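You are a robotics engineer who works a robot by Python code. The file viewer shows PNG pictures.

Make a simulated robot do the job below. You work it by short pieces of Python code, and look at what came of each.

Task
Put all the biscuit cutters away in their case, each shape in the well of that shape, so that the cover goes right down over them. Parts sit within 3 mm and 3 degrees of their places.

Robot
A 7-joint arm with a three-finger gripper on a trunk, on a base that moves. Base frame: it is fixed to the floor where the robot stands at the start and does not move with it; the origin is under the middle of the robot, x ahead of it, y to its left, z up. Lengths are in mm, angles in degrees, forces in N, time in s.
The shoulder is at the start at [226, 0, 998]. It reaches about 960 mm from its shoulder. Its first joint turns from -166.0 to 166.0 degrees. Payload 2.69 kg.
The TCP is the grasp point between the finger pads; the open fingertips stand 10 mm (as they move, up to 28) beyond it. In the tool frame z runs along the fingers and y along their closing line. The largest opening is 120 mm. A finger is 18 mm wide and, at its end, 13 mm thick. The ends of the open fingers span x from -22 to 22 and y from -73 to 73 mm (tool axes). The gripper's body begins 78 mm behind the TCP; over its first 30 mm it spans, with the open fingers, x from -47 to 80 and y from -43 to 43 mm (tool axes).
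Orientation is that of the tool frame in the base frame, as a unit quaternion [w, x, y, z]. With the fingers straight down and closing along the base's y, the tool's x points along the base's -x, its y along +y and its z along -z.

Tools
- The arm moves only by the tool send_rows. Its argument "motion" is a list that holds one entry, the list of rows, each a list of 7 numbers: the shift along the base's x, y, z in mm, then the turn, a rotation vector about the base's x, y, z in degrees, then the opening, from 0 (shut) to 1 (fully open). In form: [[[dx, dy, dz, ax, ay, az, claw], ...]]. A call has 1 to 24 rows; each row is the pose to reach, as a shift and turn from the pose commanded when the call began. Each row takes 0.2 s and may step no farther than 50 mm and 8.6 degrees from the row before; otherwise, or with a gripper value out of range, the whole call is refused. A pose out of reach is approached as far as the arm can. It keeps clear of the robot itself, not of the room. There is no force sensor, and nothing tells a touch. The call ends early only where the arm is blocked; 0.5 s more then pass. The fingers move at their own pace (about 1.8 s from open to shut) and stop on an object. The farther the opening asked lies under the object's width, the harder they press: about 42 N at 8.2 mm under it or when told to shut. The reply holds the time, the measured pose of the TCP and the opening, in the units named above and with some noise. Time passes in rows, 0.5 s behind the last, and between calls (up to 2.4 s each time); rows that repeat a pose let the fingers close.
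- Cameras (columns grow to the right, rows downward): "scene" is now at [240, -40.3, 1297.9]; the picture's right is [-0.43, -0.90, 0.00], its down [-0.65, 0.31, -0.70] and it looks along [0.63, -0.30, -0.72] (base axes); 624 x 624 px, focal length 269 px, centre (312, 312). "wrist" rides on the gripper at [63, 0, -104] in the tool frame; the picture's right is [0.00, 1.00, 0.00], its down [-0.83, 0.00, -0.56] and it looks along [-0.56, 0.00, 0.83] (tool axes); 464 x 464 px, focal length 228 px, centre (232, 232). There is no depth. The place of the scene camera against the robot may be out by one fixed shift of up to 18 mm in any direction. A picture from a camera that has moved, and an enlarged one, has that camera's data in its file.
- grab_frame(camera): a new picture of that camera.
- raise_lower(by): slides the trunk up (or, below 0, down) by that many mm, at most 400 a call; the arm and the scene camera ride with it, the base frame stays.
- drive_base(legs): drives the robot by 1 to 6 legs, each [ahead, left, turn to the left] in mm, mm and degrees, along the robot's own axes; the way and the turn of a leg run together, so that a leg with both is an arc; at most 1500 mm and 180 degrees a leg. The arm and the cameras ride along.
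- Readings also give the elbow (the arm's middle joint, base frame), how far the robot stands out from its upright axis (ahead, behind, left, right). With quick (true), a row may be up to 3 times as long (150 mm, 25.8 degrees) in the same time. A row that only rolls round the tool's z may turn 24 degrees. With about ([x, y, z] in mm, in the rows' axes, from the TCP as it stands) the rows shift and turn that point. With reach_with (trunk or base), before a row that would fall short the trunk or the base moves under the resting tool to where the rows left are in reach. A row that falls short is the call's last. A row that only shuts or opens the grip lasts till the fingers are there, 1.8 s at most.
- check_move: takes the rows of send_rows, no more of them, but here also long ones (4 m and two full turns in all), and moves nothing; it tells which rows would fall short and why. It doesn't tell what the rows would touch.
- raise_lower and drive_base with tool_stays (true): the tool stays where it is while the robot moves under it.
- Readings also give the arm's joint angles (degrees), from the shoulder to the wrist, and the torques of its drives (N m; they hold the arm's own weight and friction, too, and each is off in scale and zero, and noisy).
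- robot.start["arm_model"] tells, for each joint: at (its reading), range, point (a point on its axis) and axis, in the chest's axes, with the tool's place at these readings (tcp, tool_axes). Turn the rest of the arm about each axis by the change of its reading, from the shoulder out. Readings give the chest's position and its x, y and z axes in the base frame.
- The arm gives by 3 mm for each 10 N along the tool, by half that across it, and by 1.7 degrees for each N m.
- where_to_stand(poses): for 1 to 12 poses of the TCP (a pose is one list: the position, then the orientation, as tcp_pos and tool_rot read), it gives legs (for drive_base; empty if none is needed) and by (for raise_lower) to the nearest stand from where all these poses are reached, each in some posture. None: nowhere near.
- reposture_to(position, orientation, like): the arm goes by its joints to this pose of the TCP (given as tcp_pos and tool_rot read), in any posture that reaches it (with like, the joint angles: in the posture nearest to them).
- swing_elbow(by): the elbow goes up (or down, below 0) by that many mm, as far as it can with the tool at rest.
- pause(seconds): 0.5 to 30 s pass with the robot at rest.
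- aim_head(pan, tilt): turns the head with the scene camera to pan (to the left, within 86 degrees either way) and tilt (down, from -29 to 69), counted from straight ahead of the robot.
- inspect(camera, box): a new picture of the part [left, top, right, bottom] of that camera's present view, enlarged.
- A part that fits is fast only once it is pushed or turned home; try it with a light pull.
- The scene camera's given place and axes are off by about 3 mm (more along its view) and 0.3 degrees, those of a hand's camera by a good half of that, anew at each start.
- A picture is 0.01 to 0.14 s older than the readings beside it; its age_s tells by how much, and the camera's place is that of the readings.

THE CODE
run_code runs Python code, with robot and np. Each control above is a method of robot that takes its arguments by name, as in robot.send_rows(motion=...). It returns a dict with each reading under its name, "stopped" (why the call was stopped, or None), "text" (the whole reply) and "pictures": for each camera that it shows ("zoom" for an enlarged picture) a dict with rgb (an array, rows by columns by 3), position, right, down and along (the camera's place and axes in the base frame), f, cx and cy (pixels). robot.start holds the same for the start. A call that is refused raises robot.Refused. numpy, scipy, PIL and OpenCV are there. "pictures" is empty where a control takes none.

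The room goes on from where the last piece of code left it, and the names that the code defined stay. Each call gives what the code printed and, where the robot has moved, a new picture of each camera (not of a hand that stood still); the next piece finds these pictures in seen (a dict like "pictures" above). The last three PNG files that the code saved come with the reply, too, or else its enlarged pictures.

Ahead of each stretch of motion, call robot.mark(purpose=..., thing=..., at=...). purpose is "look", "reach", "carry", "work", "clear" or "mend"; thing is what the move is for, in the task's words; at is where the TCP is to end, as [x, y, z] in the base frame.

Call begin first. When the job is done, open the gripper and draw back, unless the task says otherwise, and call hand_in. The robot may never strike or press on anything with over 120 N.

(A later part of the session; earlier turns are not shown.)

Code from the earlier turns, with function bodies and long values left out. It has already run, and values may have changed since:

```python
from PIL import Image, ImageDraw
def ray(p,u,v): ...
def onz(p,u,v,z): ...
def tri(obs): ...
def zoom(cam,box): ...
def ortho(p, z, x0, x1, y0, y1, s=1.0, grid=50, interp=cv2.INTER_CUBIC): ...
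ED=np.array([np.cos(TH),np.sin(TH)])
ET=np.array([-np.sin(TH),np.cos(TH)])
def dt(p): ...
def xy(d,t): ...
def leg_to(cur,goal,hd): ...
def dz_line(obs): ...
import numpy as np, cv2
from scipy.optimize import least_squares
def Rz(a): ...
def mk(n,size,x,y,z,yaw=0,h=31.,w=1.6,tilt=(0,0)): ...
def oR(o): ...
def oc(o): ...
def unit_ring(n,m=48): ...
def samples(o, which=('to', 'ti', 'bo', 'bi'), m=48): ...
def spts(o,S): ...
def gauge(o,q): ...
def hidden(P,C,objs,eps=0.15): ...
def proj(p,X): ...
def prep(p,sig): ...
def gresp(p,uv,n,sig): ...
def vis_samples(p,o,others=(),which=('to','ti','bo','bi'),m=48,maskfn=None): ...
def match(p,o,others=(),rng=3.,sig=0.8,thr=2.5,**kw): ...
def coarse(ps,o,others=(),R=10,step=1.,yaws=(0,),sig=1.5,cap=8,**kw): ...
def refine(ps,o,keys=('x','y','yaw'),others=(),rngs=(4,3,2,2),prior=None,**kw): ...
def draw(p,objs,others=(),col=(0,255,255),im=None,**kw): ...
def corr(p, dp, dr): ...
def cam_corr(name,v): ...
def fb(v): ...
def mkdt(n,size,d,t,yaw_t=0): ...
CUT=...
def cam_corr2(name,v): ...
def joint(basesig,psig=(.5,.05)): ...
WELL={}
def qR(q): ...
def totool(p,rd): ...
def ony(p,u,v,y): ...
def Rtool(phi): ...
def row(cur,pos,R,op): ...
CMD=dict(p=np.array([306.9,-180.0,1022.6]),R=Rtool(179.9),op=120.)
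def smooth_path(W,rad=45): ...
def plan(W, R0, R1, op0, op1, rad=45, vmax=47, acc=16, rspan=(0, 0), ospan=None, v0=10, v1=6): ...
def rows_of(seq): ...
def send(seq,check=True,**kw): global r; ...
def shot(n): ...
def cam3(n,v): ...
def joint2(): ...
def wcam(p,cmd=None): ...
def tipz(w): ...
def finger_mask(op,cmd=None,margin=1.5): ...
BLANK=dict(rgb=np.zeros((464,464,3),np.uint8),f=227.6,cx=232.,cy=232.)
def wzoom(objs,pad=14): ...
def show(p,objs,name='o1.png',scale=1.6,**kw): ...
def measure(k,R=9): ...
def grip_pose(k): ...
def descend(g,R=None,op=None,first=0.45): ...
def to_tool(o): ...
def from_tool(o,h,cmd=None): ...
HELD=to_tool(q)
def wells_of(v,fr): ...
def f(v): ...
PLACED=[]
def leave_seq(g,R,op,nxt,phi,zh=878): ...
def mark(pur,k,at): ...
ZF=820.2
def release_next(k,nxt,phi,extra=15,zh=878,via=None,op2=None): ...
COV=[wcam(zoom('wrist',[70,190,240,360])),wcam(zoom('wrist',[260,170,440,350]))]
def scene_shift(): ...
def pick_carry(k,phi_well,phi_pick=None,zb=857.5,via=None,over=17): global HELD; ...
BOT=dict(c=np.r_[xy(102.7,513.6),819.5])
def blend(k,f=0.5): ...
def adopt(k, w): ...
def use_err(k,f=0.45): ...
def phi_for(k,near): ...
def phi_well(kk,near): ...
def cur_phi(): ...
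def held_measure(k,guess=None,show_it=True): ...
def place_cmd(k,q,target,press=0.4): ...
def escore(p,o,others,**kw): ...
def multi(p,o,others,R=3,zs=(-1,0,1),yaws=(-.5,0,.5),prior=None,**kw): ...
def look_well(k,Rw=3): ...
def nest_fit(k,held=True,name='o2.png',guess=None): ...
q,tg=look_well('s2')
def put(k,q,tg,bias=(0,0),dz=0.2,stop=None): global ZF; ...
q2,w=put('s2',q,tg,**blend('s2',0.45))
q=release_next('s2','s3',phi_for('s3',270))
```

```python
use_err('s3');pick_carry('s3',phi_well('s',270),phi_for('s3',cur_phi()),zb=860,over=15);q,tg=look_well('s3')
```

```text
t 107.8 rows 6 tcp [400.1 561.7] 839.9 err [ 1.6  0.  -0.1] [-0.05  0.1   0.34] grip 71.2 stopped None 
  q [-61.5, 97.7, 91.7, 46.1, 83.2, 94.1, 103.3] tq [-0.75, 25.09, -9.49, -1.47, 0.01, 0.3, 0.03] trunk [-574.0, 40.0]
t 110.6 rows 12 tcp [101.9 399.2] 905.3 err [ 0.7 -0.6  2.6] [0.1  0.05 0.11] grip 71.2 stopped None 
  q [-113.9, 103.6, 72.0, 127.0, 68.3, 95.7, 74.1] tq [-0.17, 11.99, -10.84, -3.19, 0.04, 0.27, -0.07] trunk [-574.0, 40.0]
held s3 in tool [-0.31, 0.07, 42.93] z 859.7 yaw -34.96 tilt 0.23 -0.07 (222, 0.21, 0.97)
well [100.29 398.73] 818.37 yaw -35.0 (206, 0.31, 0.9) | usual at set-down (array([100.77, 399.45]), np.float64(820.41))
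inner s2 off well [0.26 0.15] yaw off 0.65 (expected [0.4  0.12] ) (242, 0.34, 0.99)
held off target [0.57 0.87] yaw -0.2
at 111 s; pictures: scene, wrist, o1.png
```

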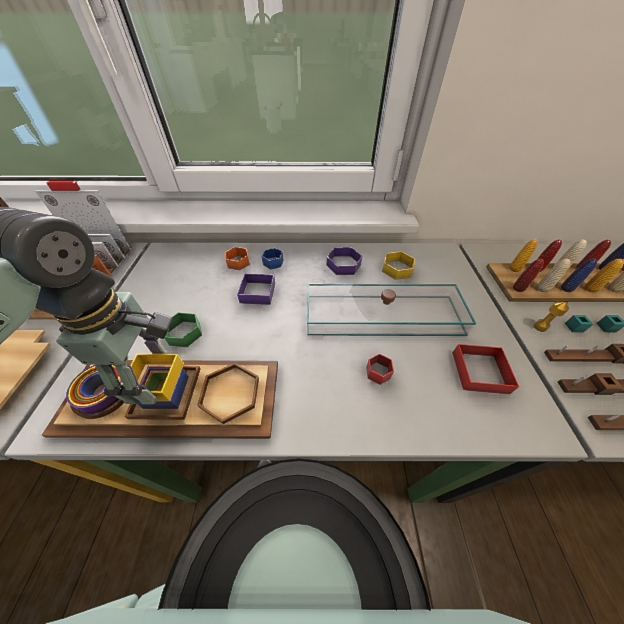

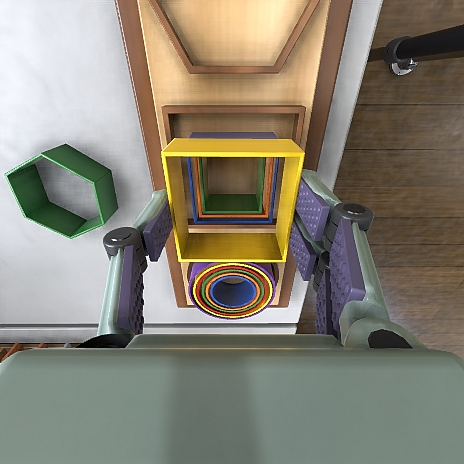

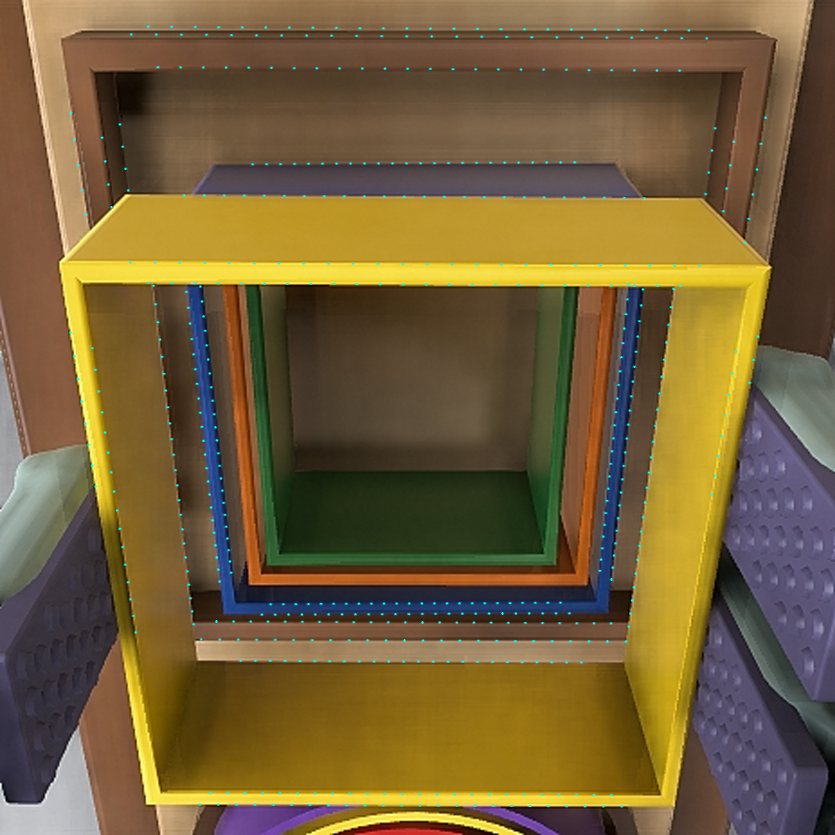

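```python
def blend(k,f=0.5,fz=0.75):
    d=BOT[k[0]]-oc(WELL[k[0]]);return dict(bias=(f*d[:2]@ED,f*d[:2]@ET),dz=0.2+fz*d[2])
q2,w=put('s3',q,tg,**blend('s3',0.5))
```

```text
t 112.4 rows 7 tcp [102.9 399.6] 863.5 err [ 2.2 -0.6  0.5] [ 0.05 -0.1  -0.08] grip 71.2 stopped None 
  q [-114.0, 100.8, 77.3, 129.6, 73.6, 92.7, 73.2] tq [-1.04, 11.26, -11.21, -2.53, 0.09, 0.28, 0.01] trunk [-574.0, 40.0]
well seen at [ 0.1  -0.04] z 820.13 yaw -34.59 (154, 0.29, 0.85)
  s0 off well [ 0.89 -0.56] yaw 0.11 dz 0.0 tilt 0 0 (378, 0.14, 0.93)
  s1 off well [-0.28 -1.13] yaw -0.1 dz 0.0 tilt 0 0 (288, 0.2, 0.96)
  s2 off well [0.36 0.06] yaw 0.33 dz 0.0 tilt 0 0 (253, 0.29, 0.98)
  s3 off well [0.26 0.38] yaw -0.17 dz 0.02 tilt 0.09 -0.03 (232, 0.21, 0.99)
slip [ 0.07 -0.03 -0.04] well now [100.39 398.69] 820.13
at 112 s; pictures: scene, wrist, o2.png
```

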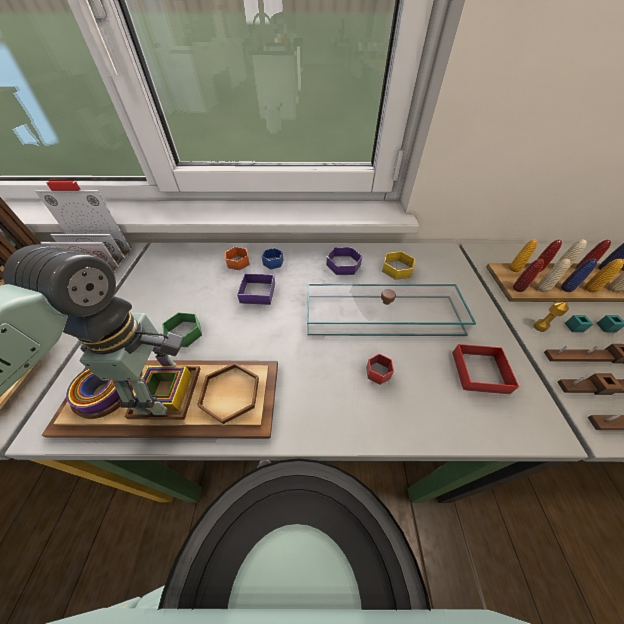

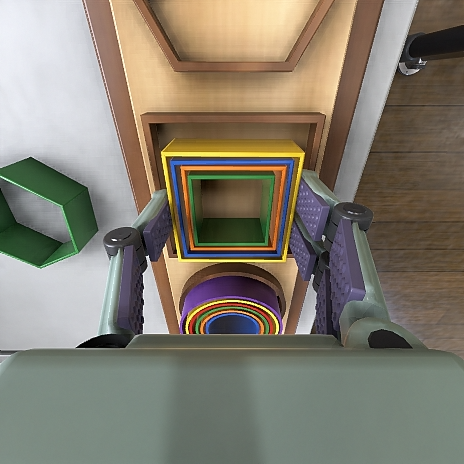

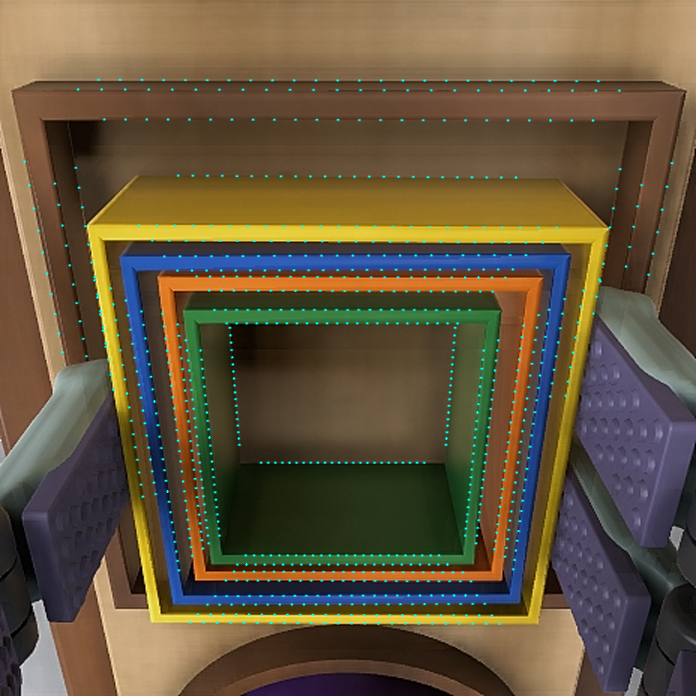

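```python
adopt('s3',w)
q=release_next('s3','s4',phi_for('s4',270))
```

```text
t 113.2 rows 1 tcp [102.9 399.6] 863.5 err [ 2.2 -0.6  0.5] [ 0.05 -0.1  -0.08] grip 86.4 stopped None 
  q [-114.0, 100.8, 77.3, 129.6, 73.6, 92.7, 73.2] tq [-0.46, 12.33, -10.99, -2.82, 0.02, 0.31, 0.04] trunk [-574.0, 40.0]
t 115.7 rows 10 tcp [389.6 272.4] 878.5 err [1.1 0.4 0.5] [0.   0.26 0.44] grip 96.1 stopped None 
  q [-60.7, 105.7, 88.4, 89.9, 74.0, 91.7, 63.3] tq [-0.37, 17.72, -13.36, -2.15, -0.01, 0.18, -0.01] trunk [-574.0, 40.0]
s4 at [387.8 271.2] z 796.3 yaw -38.3 moved by [-1.1 -0.3] -0.5 fit (288, 0.37, 0.93)
at 116 s; pictures: scene, wrist, o1.png
```

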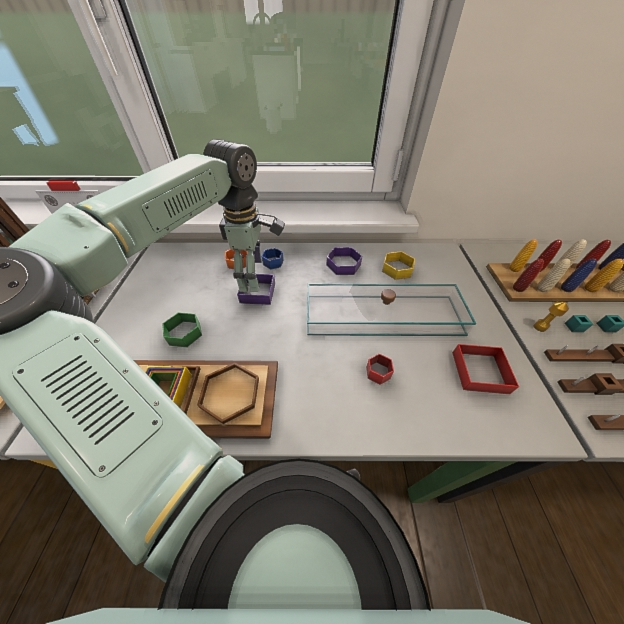

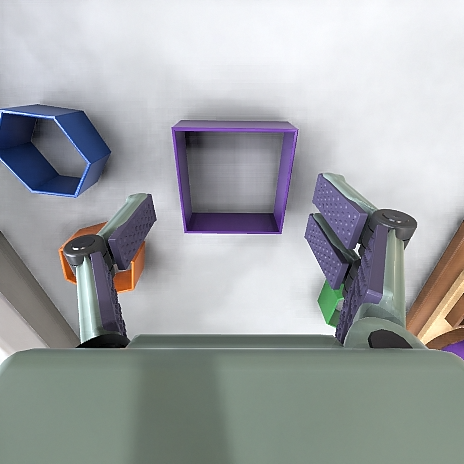

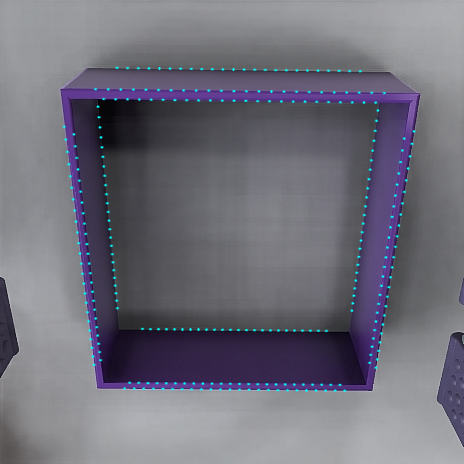

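```python
use_err('s4');GRIP=17;pick_carry('s4',phi_well('s',270),phi_for('s4',cur_phi()),zb=860,over=15);q,tg=look_well('s4')
```

```text
t 118.0 rows 6 tcp [390.4 272. ] 839.5 err [ 2.1 -0.9  1.3] [0.05 0.15 0.31] grip 79.5 stopped None 
  q [-60.8, 102.8, 91.1, 91.7, 77.0, 88.5, 63.1] tq [-0.63, 17.98, -12.49, -2.27, -0.06, 0.28, 0.01] trunk [-574.0, 40.0]
t 120.6 rows 11 tcp [101.4 399.4] 901.9 err [ 0.7 -0.   1. ] [-0.11  0.2   0.28] grip 79.5 stopped None 
  q [-114.0, 102.5, 71.9, 127.4, 68.8, 96.3, 73.5] tq [-0.44, 11.88, -11.25, -3.47, 0.01, 0.24, -0.02] trunk [-574.0, 40.0]
held s4 in tool [-0.07, 0.0, 41.79] z 859.1 yaw -34.56 tilt 0.36 -0.04 (221, 0.28, 0.91)
well [102.01 399.79] 818.76 yaw -34.64 (224, 0.28, 0.88) | usual at set-down (array([100.58, 399.07]), np.float64(820.27))
inner s3 off well [0.03 0.69] yaw off -0.32 (expected [0.26 0.38] ) (229, 0.45, 0.94)
held off target [-1.18 -0.87] yaw 0.2
at 121 s; pictures: scene, wrist, o1.png
```

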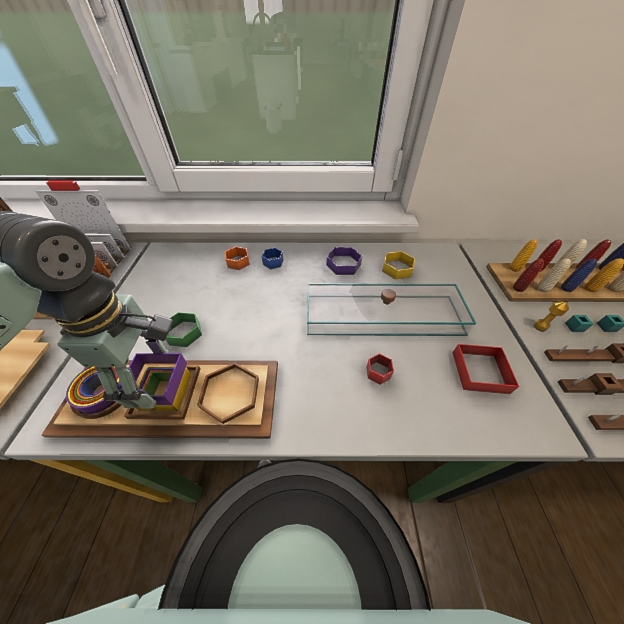

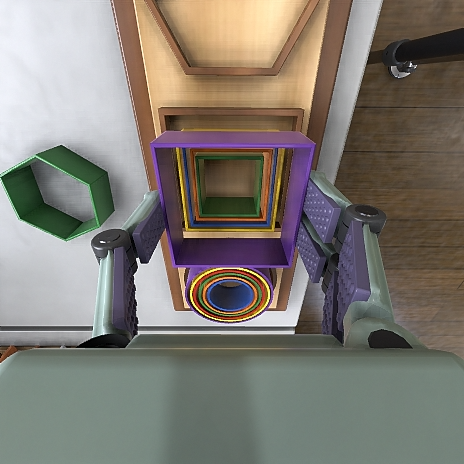

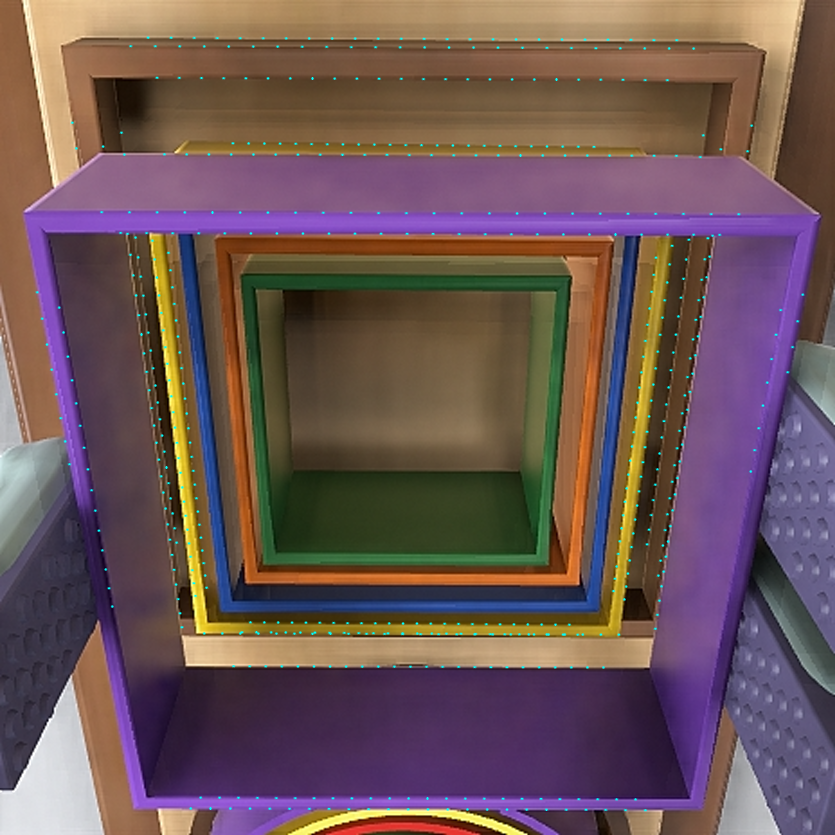

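```python
q2,w=put('s4',q,tg,**blend('s4',0.6))
```

```text
t 122.5 rows 7 tcp [101.6 400.5] 862.1 err [1.  0.6 0.2] [-0.21  0.15  0.48] grip 79.5 stopped None 
  q [-114.0, 100.1, 77.6, 129.5, 74.1, 92.9, 73.0] tq [-0.28, 11.85, -11.39, -2.13, 0.05, 0.25, 0.01] trunk [-574.0, 40.0]
well seen at [ 2.1  -1.01] z 818.51 yaw -34.96 (133, 0.4, 0.94)
  s0 off well [-0.78 -0.11] yaw 0.31 dz 0.0 tilt 0 0 (289, 1.01, 0.47)
  s1 off well [ 1.27 -0.89] yaw 0.1 dz 0.0 tilt 0 0 (280, 0.53, 0.77)
  s2 off well [-0.91  0.26] yaw 0.13 dz 0.0 tilt 0 0 (222, 0.44, 0.65)
  s3 off well [-1.58  0.51] yaw -0.38 dz 0.0 tilt 0 0 (188, 0.29, 0.82)
  s4 off well [-2.96  0.69] yaw 0.06 dz 1.77 tilt 0.03 -0.08 (233, 0.22, 0.96)
slip [ 0.13  0.02 -0.19] well now [104.1  398.78] 818.51
at 122 s; pictures: scene, wrist, o2.png
```

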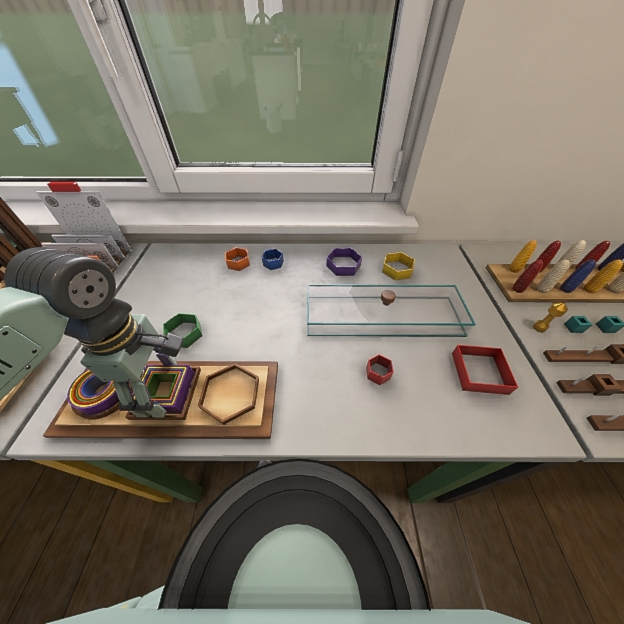

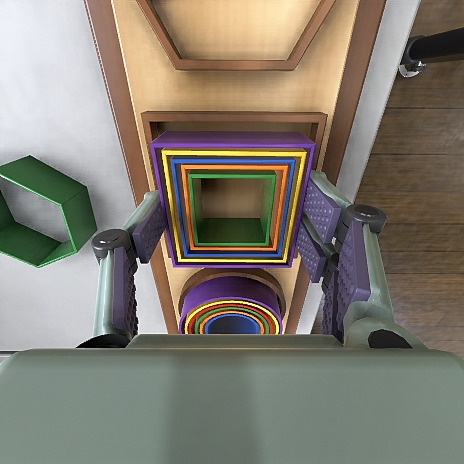

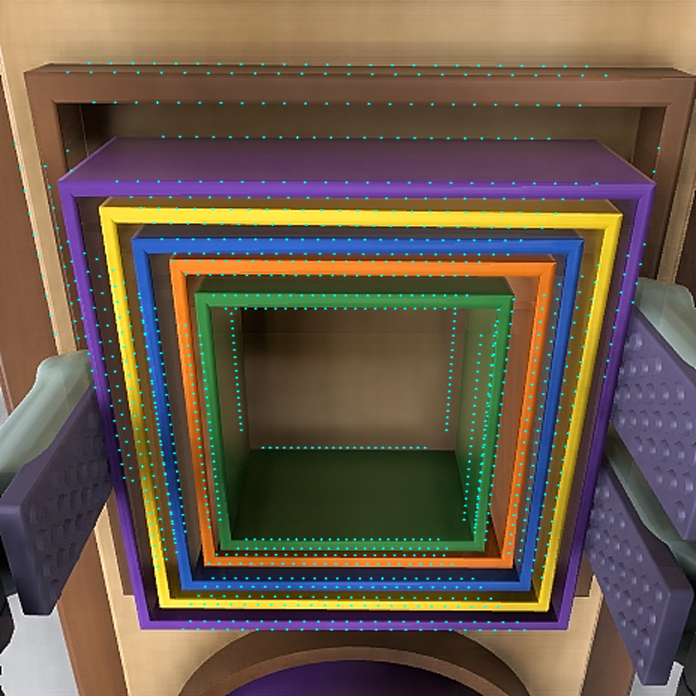

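```python
def gmove(objs,v,c0):
    R=Rz(v[3]);out=[]
    for o in objs:
        c=c0+R@(oc(o)-c0)+np.array(v[:3]);out.append(dict(o,x=c[0],y=c[1],z=c[2],yaw=o['yaw']+v[3]))
    return out
def group_fit(p,objs,others,R=3,zs=(-1.5,-.5,.5,1.5),maskfn=None,zprior=None):
    c0=oc(objs[0]);n=objs[0]['n'];g=np.arange(-R,R+.01,.3);D=np.array([(a,b,0) for a in g for b in g]);best=(-1,)
    for dz in zs:
        for dy in ((-.5,0,.5) if n else (0,)):
            O=gmove(objs,[0,0,dz,dy],c0);P=[];N=[]
            for o in O:
                S,uv,nn=vis_samples(p,o,[a for a in O if a is not o]+list(others),maskfn=maskfn,m=48);P.append(spts(o,S));N.append(nn)
            P=np.vstack(P);N=np.vstack(N)
            U=proj(p,(P[None]+D[:,None]).reshape(-1,3)).reshape(len(D),-1,2);sc=np.minimum(gresp(p,U,N[None],1.0),10).mean(1);i=sc.argmax()
            if sc[i]>best[0]: best=(sc[i],np.array([D[i,0],D[i,1],dz,dy]))
    v=best[1]
    for rg in(2.5,2,1.5):
        O=gmove(objs,v,c0);Ms=[match(p,o,[a for a in O if a is not o]+list(others),rng=rg,maskfn=maskfn,m=96) for o in O]
        def f(v):
            return np.concatenate([((proj(p,spts(o,S))-uv)*nn).sum(1) for o,(S,uv,nn) in zip(gmove(objs,v,c0),Ms) if len(S)]+[[v[3]*(0.01 if n else 100)]])
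        rr=least_squares(f,v,loss='soft_l1',f_scale=.4);v=rr.x
    e=np.abs(rr.fun);O=gmove(objs,v,c0);O[0]['q']=(len(e),round(float(np.median(e)),2),round(float((e<1).mean()),2));return O
def yawoff(o,w): n=w['n'];return 0 if n==0 else (o['yaw']-w['yaw']+180/n)%(360/n)-180/n
def nest_fit(k,held=True,name='o2.png',guess=None):
    fm=finger_mask(CUT[k]['size'] if held else CMD['op'],margin=.8);ks=[j for j in PLACED if j[0]==k[0] and j!=k];oth=[CUT[j] for j in PLACED if j[0]!=k[0] and j[1]=='5'];W=WELL[k[0]]
    q2=guess;pw=wzoom([W,q2],8);inner=[CUT[j] for j in ks]
    q2=refine([pw],q2,('x','y','yaw','z','tx','ty'),inner+[W],rngs=(3,2.5,2,2),maskfn=fm,m=144)
    dz=q2['z']-W['z'];O=group_fit(pw,[W]+inner,[q2]+oth,zs=(dz-1.5,dz-.7,dz),maskfn=fm);w=O[0];res={k:q2}
    for j,o in zip(ks,O[1:]):
        rest=[a for a in O if a is not o]+[q2]
        res[j]=refine([pw],o,('x','y','yaw'),rest,rngs=(2.5,2,2),maskfn=fm,m=144)
    print('well seen at',(dt(oc(w))-dt(oc(W))).round(2),'z',round(w['z'],2),'yaw',round(w['yaw'],2),w['q'])
    for j in sorted(res):
        o=res[j];dy=yawoff(o,w)
        print(' ',j,'off well',(dt(oc(o))-dt(oc(w))).round(2),'yaw',round(dy,2),'dz',round(o['z']-w['z'],2),'tilt',round(o['tx'],2),round(o['ty'],2),o['q'])
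        c=oc(W)+oc(o)-oc(w);CUT[j]=dict(o,x=c[0],y=c[1],z=W['z'],tx=0,ty=0,yaw=W['yaw']+dy)
    show(pw,[w]+list(res.values()),maskfn=fm,name=name,scale=1.5)
    return q2,w
def look_well(k,Rw=3):
    fm=finger_mask(CUT[k]['size'],margin=.8)
    q=held_measure(k,from_tool(CUT[k],HELD),False)
    inner=[j for j in PLACED if j[0]==k[0]];W=WELL[k[0]];oth=[CUT[j] for j in PLACED if j[0]!=k[0] and j[1]=='5']
    pw=wzoom([W,q],6);dz=820-W['z']
    O=group_fit(pw,[W]+[CUT[j] for j in inner],[q]+oth,R=Rw,zs=dz+np.array([-2,-1,0,1,2]),maskfn=fm);w=O[0]
    print('well',dt(oc(w)).round(2),round(w['z'],2),'yaw',round(w['yaw'],2),w['q'],'| usual at set-down',(dt(BOT[k[0]]).round(2),BOT[k[0]][2].round(2)) if k[0] in BOT else None)
    for j,o in zip(inner,O[1:]): CUT[j]=o
    WELL[k[0]]=w;tg=dict(w)
    if inner:
        j=inner[-1]
        c=multi(pw,CUT[j],[q,w]+O[1:-1][-1:]+oth,R=.9,zs=(0,),yaws=(-.3,0,.3),maskfn=fm);dy=yawoff(c,w)
        print('inner',j,'off well',(dt(oc(c))-dt(oc(w))).round(2),'yaw off',round(dy,2),'(expected',(dt(oc(CUT[j]))-dt(oc(w))).round(2),')',c['q']);CUT[j]=c
        f=.25 if k[1]=='5' else .35
        tg.update(x=w['x']+f*(c['x']-w['x']),y=w['y']+f*(c['y']-w['y']),yaw=w['yaw']+f*dy)
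    print('held off target',(dt(oc(q))-dt(oc(tg))).round(2),'yaw',round(yawoff(q,tg),2))
    show(pw,[w,q]+[CUT[j] for j in inner[-1:]],others=[CUT[j] for j in inner[:-1]],maskfn=fm,scale=1.8)
    return q,tg
W=WELL['s']
for j,(a,b,c) in dict(s0=(.89,-.56,.11),s1=(-.28,-1.13,-.1),s2=(.36,.06,.33),s3=(.15,.55,-.25)).items():
    p=oc(W)[:2]+a*ED+b*ET;CUT[j].update(x=p[0],y=p[1],z=W['z'],yaw=W['yaw']+c)
q2,w=nest_fit('s4',guess=q2);print(dt(oc(w)))
```

```text
well seen at [-1.43 -1.19] z 819.82 yaw -35.04 (893, 0.28, 0.95)
  s0 off well [ 0.82 -0.54] yaw 0.02 dz 0.0 tilt 0 0 (379, 0.2, 0.93)
  s1 off well [-0.27 -1.11] yaw -0.03 dz 0.0 tilt 0 0 (288, 0.17, 0.94)
  s2 off well [0.35 0.08] yaw 0.28 dz 0.0 tilt 0 0 (288, 0.26, 0.99)
  s3 off well [0.25 0.39] yaw -0.3 dz 0.0 tilt 0 0 (263, 0.17, 0.96)
  s4 off well [0.56 0.88] yaw 0.15 dz 0.46 tilt 0.04 -0.07 (233, 0.22, 0.96)
[100.57750556 398.59559329]
at 122 s; pictures: o2.png
```

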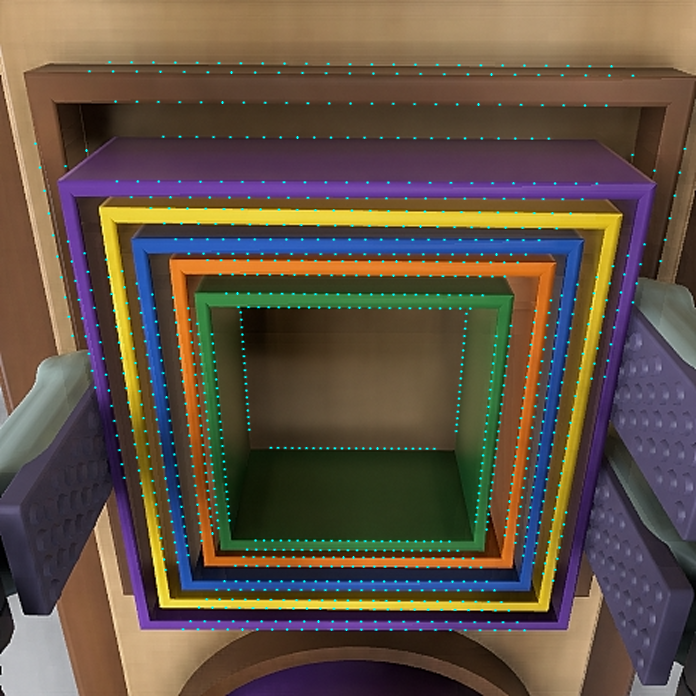

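```python
adopt('s4',w);BOT['s']=np.r_[xy(100.5,398.7),820.0]
q=release_next('s4','s5',phi_for('s5',270),via=[np.r_[xy(145,150),900]])
```

```text
t 123.2 rows 1 tcp [101.6 400.5] 862.0 err [1.  0.6 0.1] [-0.31  0.1  -0.19] grip 94.5 stopped None 
  q [-114.0, 100.0, 77.6, 129.5, 74.2, 92.9, 73.5] tq [-0.19, 12.29, -11.22, -2.85, 0.0, 0.35, -0.04] trunk [-574.0, 40.0]
t 126.8 rows 16 tcp [ 159.7 -213.1] 879.0 err [2.2 0.2 1. ] [0.   0.   0.31] grip 104.9 stopped None 
  q [-7.3, 109.1, 85.8, 109.1, 70.6, 87.6, -6.7] tq [0.4, 13.92, -12.05, -3.32, 0.01, 0.21, -0.08] trunk [-574.0, 40.0]
s5 at [ 156.9 -215.1] z 796.5 yaw -40.3 moved by [-1.1 -0.6] -0.4 fit (288, 0.25, 0.96)
at 127 s; pictures: scene, wrist, o1.png
```

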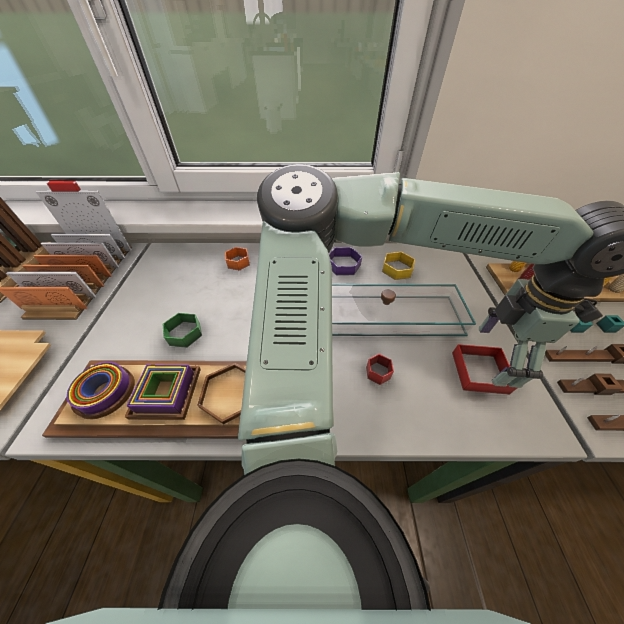

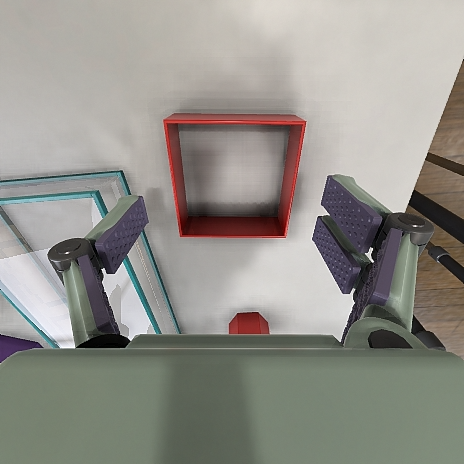

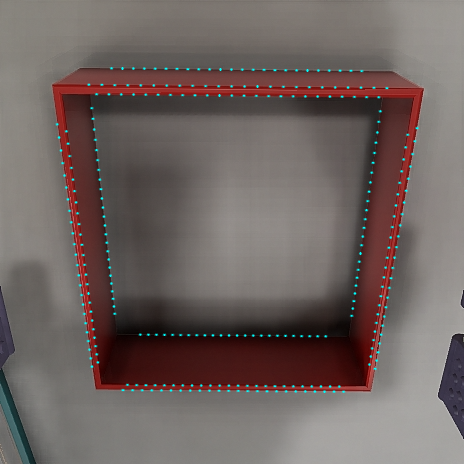

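```python
COV.append(wcam(zoom('wrist',[0,150,200,350])))
pc=wcam(BLANK);print('cover corner',dt(onz(pc,122,171,798)).round(1))
use_err('s5');GRIP=17.7;pick_carry('s5',phi_well('s',270),phi_for('s5',cur_phi()),zb=860,over=15,via=[(140,150)]);GRIP=16.5;q,tg=look_well('s5')
```

```text
cover corner [ 248.5 -225.8]
t 129.1 rows 6 tcp [ 160.2 -214.4] 837.4 err [ 2.2 -1.4  0.2] [ 0.05 -0.1   0.08] grip 87.9 stopped None 
  q [-6.8, 106.4, 89.9, 110.8, 74.6, 84.3, -7.4] tq [-0.35, 14.6, -12.33, -2.38, 0.03, 0.21, -0.03] trunk [-574.0, 40.0]
t 133.2 rows 18 tcp [101.6 399. ] 898.9 err [ 0.5 -0.4 -1. ] [ 0.21 -0.15  0.07] grip 87.9 stopped None 
  q [-113.0, 99.9, 71.3, 127.6, 70.7, 98.5, 73.1] tq [0.0, 12.01, -11.46, -2.86, -0.1, 0.35, -0.06] trunk [-574.0, 40.0]
held s5 in tool [-0.19, -0.08, 40.35] z 859.6 yaw -35.25 tilt -0.16 -0.26 (228, 0.27, 0.91)
well [101.26 398.22] 820.63 yaw -34.68 (1108, 0.3, 0.97) | usual at set-down (array([100.5, 398.7]), np.float64(820.0))
inner s4 off well [0.38 0.67] yaw off -0.25 (expected [0.56 0.88] ) (249, 0.16, 1.0)
held off target [-0.24  0.8 ] yaw -0.51
at 133 s; pictures: scene, wrist, o1.png
```

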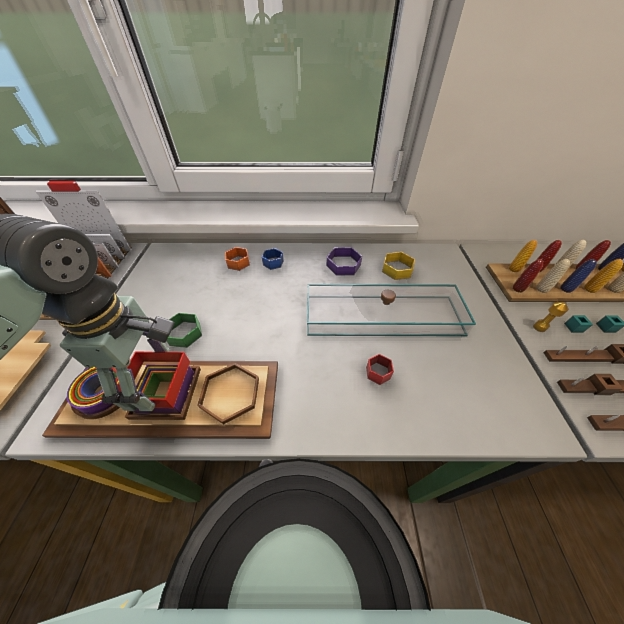

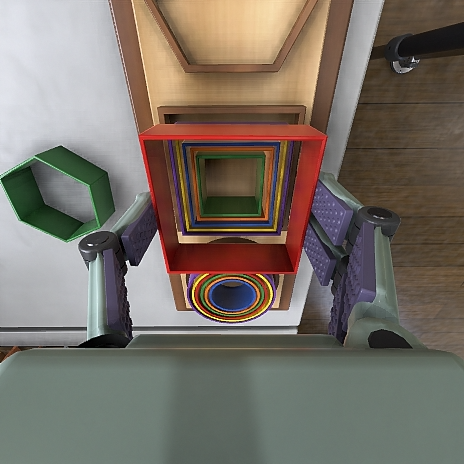

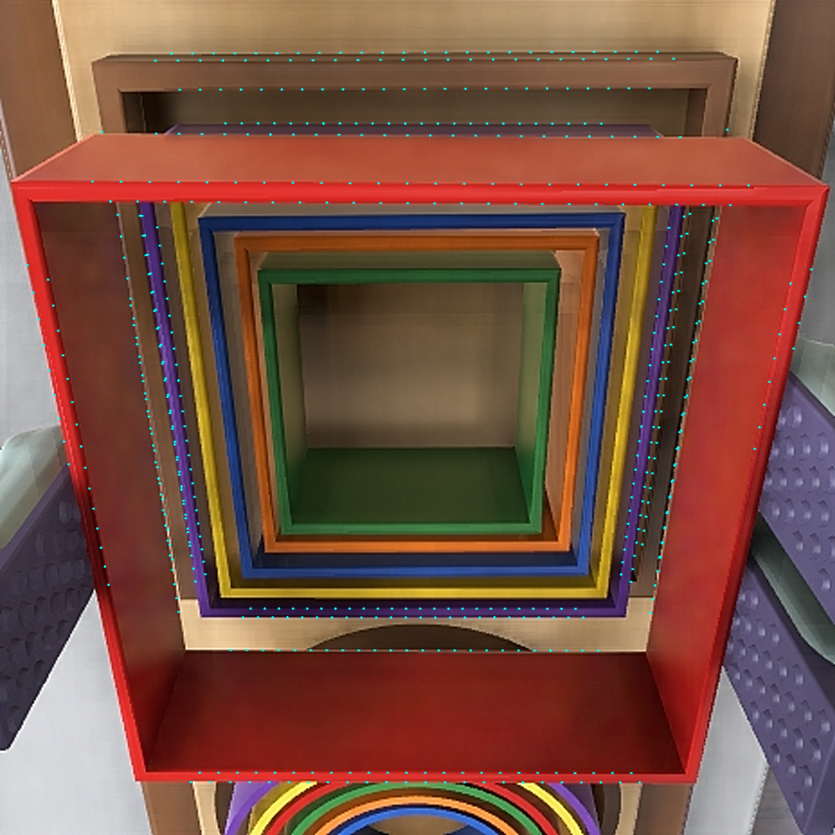

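```python
tg['yaw']=-34.8
q2,w=put('s5',q,tg,**blend('s5',0.8))
```

```text
t 135.0 rows 7 tcp [101.6 399.1] 861.1 err [ 1.1 -0.1  0.4] [ 0.05 -0.1   0.03] grip 87.9 stopped None 
  q [-113.2, 97.3, 76.2, 129.9, 75.6, 95.8, 71.9] tq [-0.72, 11.75, -11.05, -1.82, 0.06, 0.28, 0.01] trunk [-574.0, 40.0]
well seen at [-0.79  0.86] z 819.63 yaw -34.72 (1086, 0.21, 0.98)
  s0 off well [ 0.82 -0.54] yaw 0.01 dz 0.0 tilt 0 0 (376, 0.19, 0.98)
  s1 off well [-0.3 -1.1] yaw -0.05 dz 0.0 tilt 0 0 (288, 0.18, 0.97)
  s2 off well [0.35 0.07] yaw 0.32 dz 0.0 tilt 0 0 (288, 0.22, 1.0)
  s3 off well [0.25 0.38] yaw -0.31 dz 0.0 tilt 0 0 (288, 0.17, 0.97)
  s4 off well [0.45 0.74] yaw -0.23 dz 0.0 tilt 0 0 (288, 0.26, 0.98)
  s5 off well [-0.01 -0.01] yaw 0.04 dz 0.5 tilt 0.33 -0.08 (234, 0.25, 0.96)
slip [-0.29  0.29  0.22] well now [100.47 399.07] 819.63
at 135 s; pictures: scene, wrist, o2.png
```

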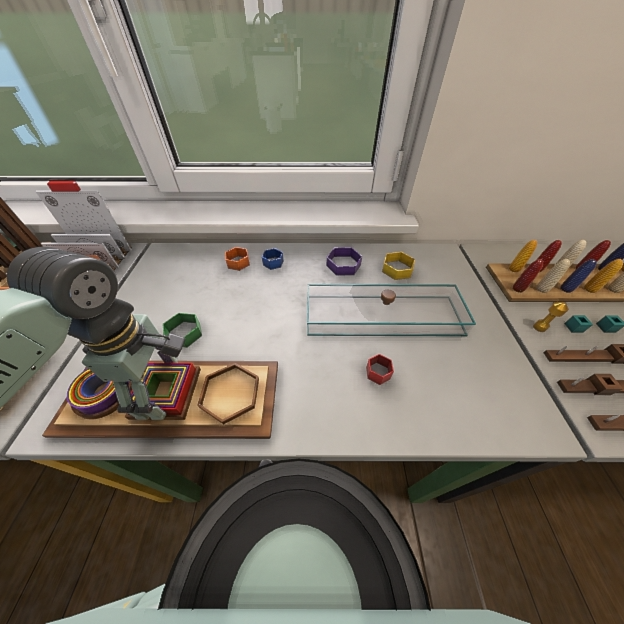

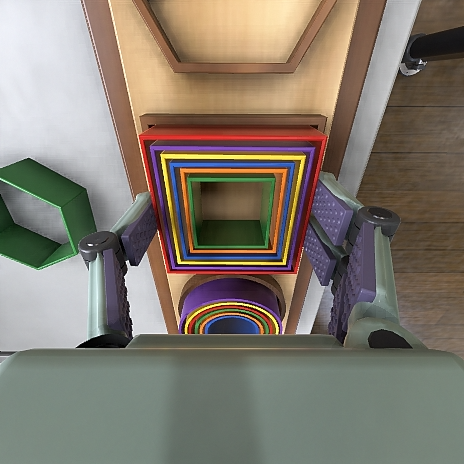

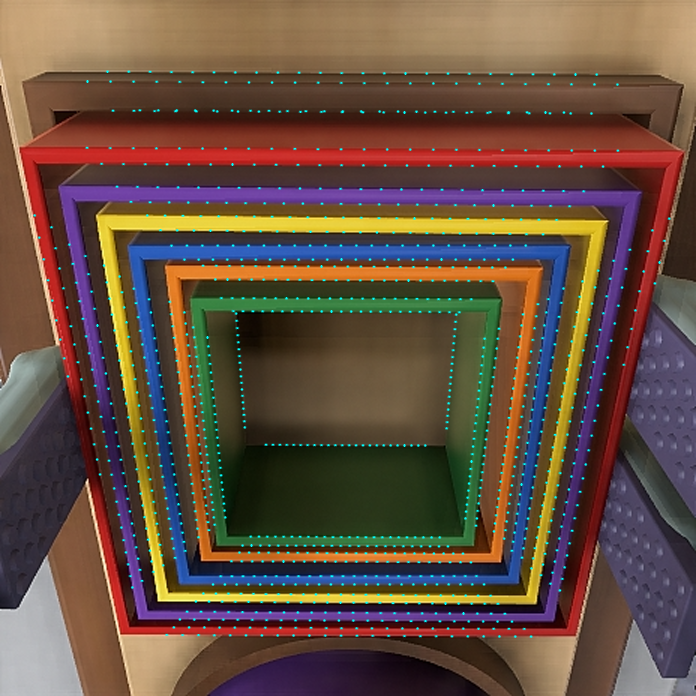

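```python
adopt('s5',w)
e=np.array([-np.sin(np.radians(-34.7)),np.cos(np.radians(-34.7))]);c=oc(w)[:2]-118.4*e;WELL['h'].update(x=c[0],y=c[1],z=819.9,yaw=-4.7)
c=oc(w)[:2]+113.9*e;d=c-oc(WELL['c'])[:2]
for o in [WELL['c']]+[CUT['c%d'%i] for i in range(6)]: o['x']+=d[0];o['y']+=d[1]
for j in range(6):
    o=CUT['h%d'%j];o['yaw']-=0.3;o['x']-=1.0*ED[0];o['y']-=1.0*ED[1]
q=release_next('s5','h0',phi_for('h0',240),via=[np.r_[xy(138,170),898]])
```

```text
t 135.7 rows 1 tcp [101.7 399.2] 861.0 err [ 1.2 -0.1  0.3] [ 0.05 -0.1   0.03] grip 103.5 stopped None 
  q [-113.2, 97.3, 76.2, 129.9, 75.6, 95.8, 71.9] tq [-0.72, 12.38, -11.38, -2.24, 0.01, 0.31, 0.01] trunk [-574.0, 40.0]
t 138.6 rows 12 tcp [153.5  -8.8] 878.8 err [-2.7 -1.4  0.8] [ 0.02 -0.11  0.36] grip 63.1 stopped None 
  q [-44.8, 107.5, 75.6, 134.0, 67.7, 87.9, 30.1] tq [-0.56, 10.0, -10.17, -3.5, 0.07, 0.22, 0.02] trunk [-574.0, 40.0]
h0 at [157.   -4.1] z 796.1 yaw -6.2 moved by [2.1 2.1] -0.4 fit (269, 0.32, 0.99)
at 139 s; pictures: scene, wrist, o1.png
```

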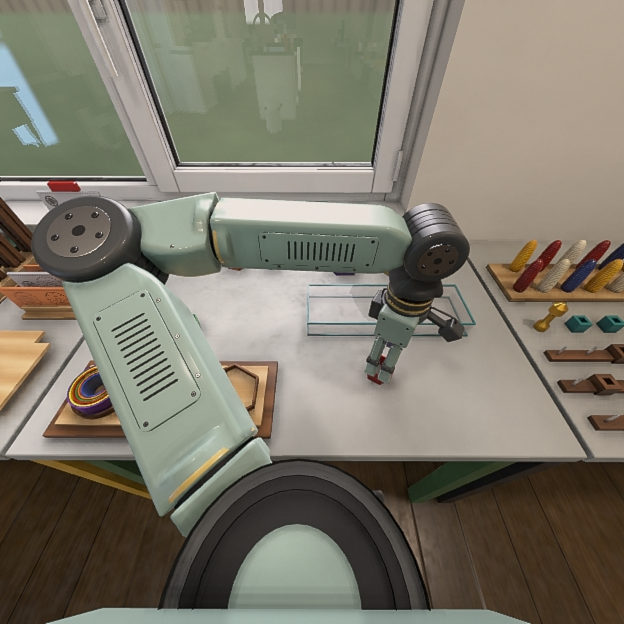

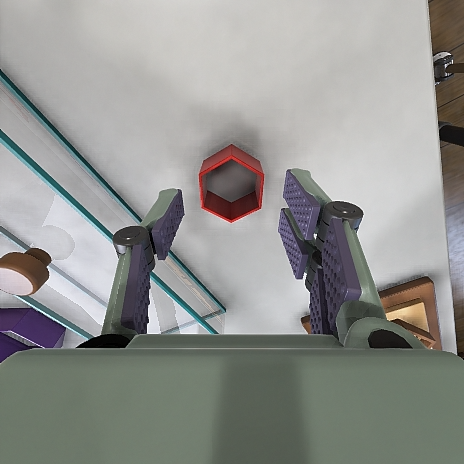

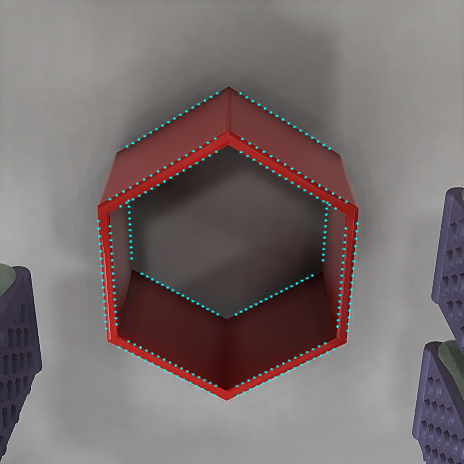

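```python
COV.append(wcam(zoom('wrist',[0,220,90,310])))
use_err('h0',.6);pick_carry('h0',phi_well('h',240),phi_for('h0',cur_phi()),zb=843,via=[(138,150)]);q,tg=look_well('h0',Rw=4)
```

```text
t 140.7 rows 6 tcp [156.6  -6.1] 841.9 err [ 0.2 -0.6  0.8] [-0.11 -0.02  0.3 ] grip 50.8 stopped None 
  q [-44.5, 105.3, 81.2, 135.7, 73.2, 85.1, 29.9] tq [-0.41, 10.89, -10.14, -2.94, -0.02, 0.24, -0.03] trunk [-574.0, 40.0]
Traceback (most recent call last):
  File "code66", line 3, in <module>
    use_err('h0',.6);pick_carry('h0',phi_well('h',240),phi_for('h0',cur_phi()),zb=843,via=[(138,150)]);q,tg=look_well('h0',Rw=4)
                     ~~~~~~~~~~^^^^^^^^^^^^^^^^^^^^^^^^^^^^^^^^^^^^^^^^^^^^^^^^^^^^^^^^^^^^^^^^^^^^^^^
  File "code35", line 15, in pick_carry
    if abs(r['gripper_width']-o['size'])>3: raise RuntimeError('grip width')
                                            ^^^^^^^^^^^^^^^^^^^^^^^^^^^^^^^^
RuntimeError: grip width
at 141 s; pictures: scene, wrist, 239_zoom.png
```

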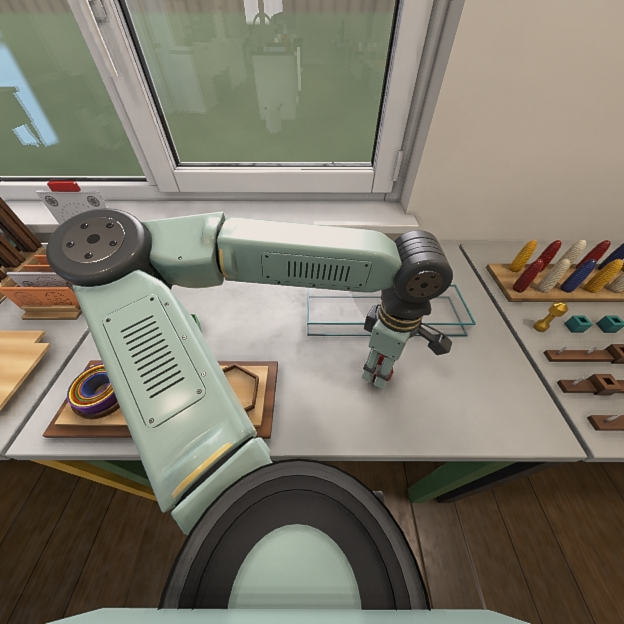

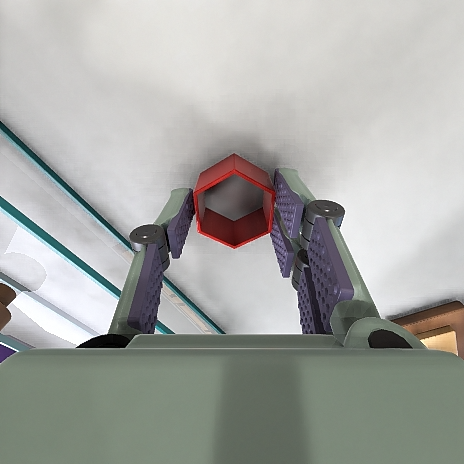

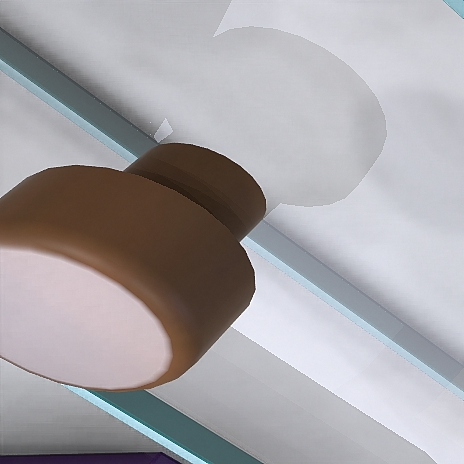

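```python
x=robot.grab_frame(camera='wrist');print(x['text'])
q=held_measure('h0')
```

```text
taken
held h0 in tool [-0.36, 1.25, 45.17] z 796.0 yaw -5.74 tilt 0.17 -0.29 (209, 0.33, 0.98)
at 141 s; pictures: o1.png
```

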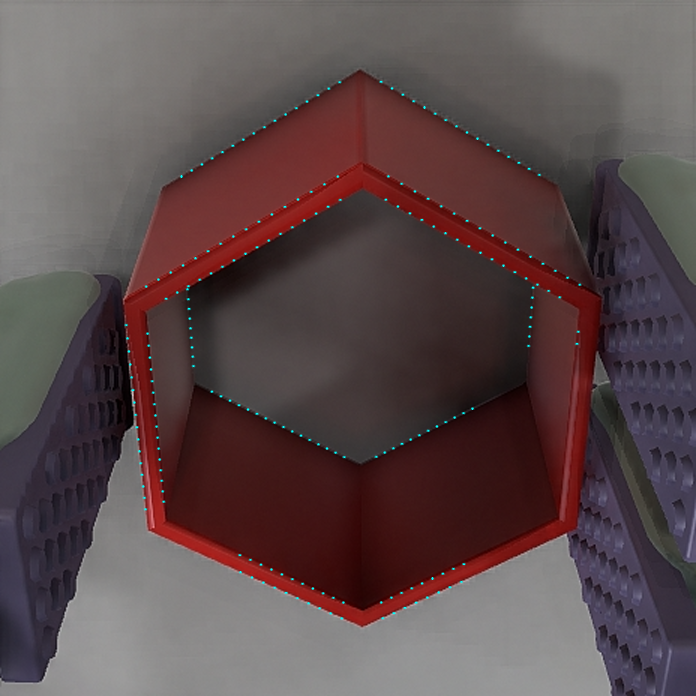

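```python
mark('reach','h0',CMD['p']);send([(CMD['p'].copy(),CMD['R'],CMD['op'])],check=False)
q=held_measure('h0')
```

```text
t 141.0 rows 1 tcp [156.6  -6.1] 841.9 err [ 0.2 -0.6  0.8] [-0.11 -0.02  0.3 ] grip 50.8 stopped None 
  q [-44.5, 105.3, 81.2, 135.7, 73.2, 85.1, 29.9] tq [-0.8, 10.6, -10.17, -3.02, -0.03, 0.25, 0.04] trunk [-574.0, 40.0]
held h0 in tool [-0.35, 1.26, 45.16] z 796.0 yaw -5.73 tilt 0.17 -0.29 (209, 0.37, 0.97)
at 141 s; pictures: scene, wrist, o1.png
```

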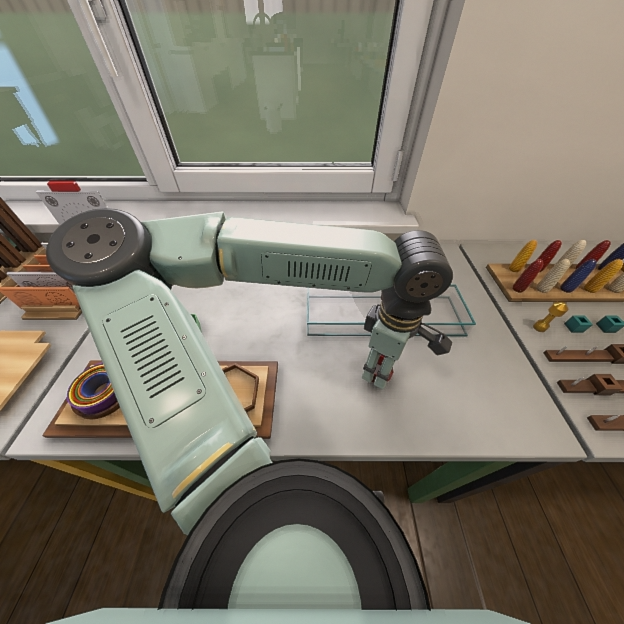

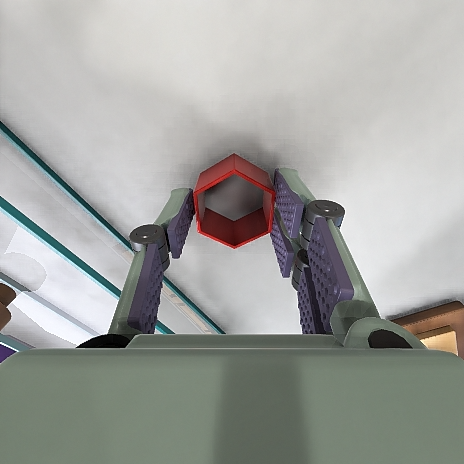

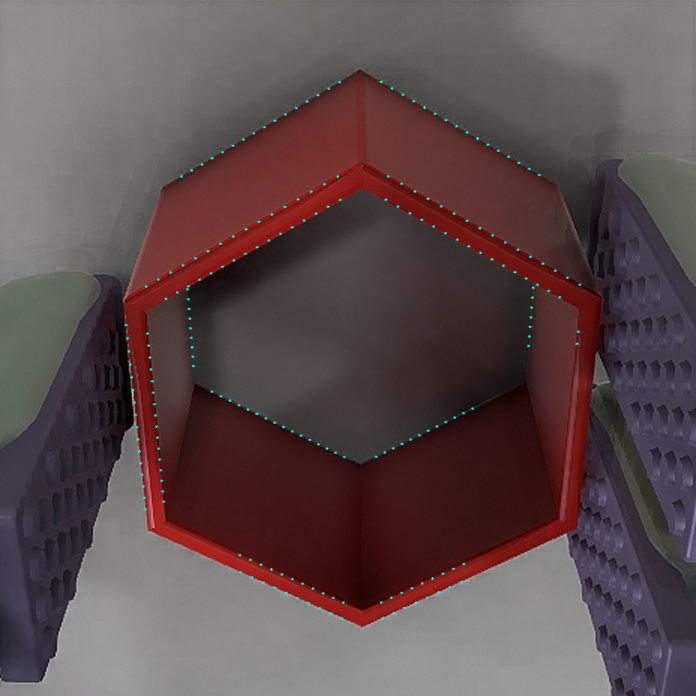

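```python
A=zoom('wrist',[160,175,240,255]);B=zoom('wrist',[235,160,325,250]);Sx=zoom('scene',[350,340,410,400])
Image.fromarray(np.hstack([A['rgb'],B['rgb']])).resize((1392,696),Image.BICUBIC).save('o1.png');Image.fromarray(Sx['rgb']).save('o2.png')
```

```text
at 141 s; pictures: o1.png, o2.png
```

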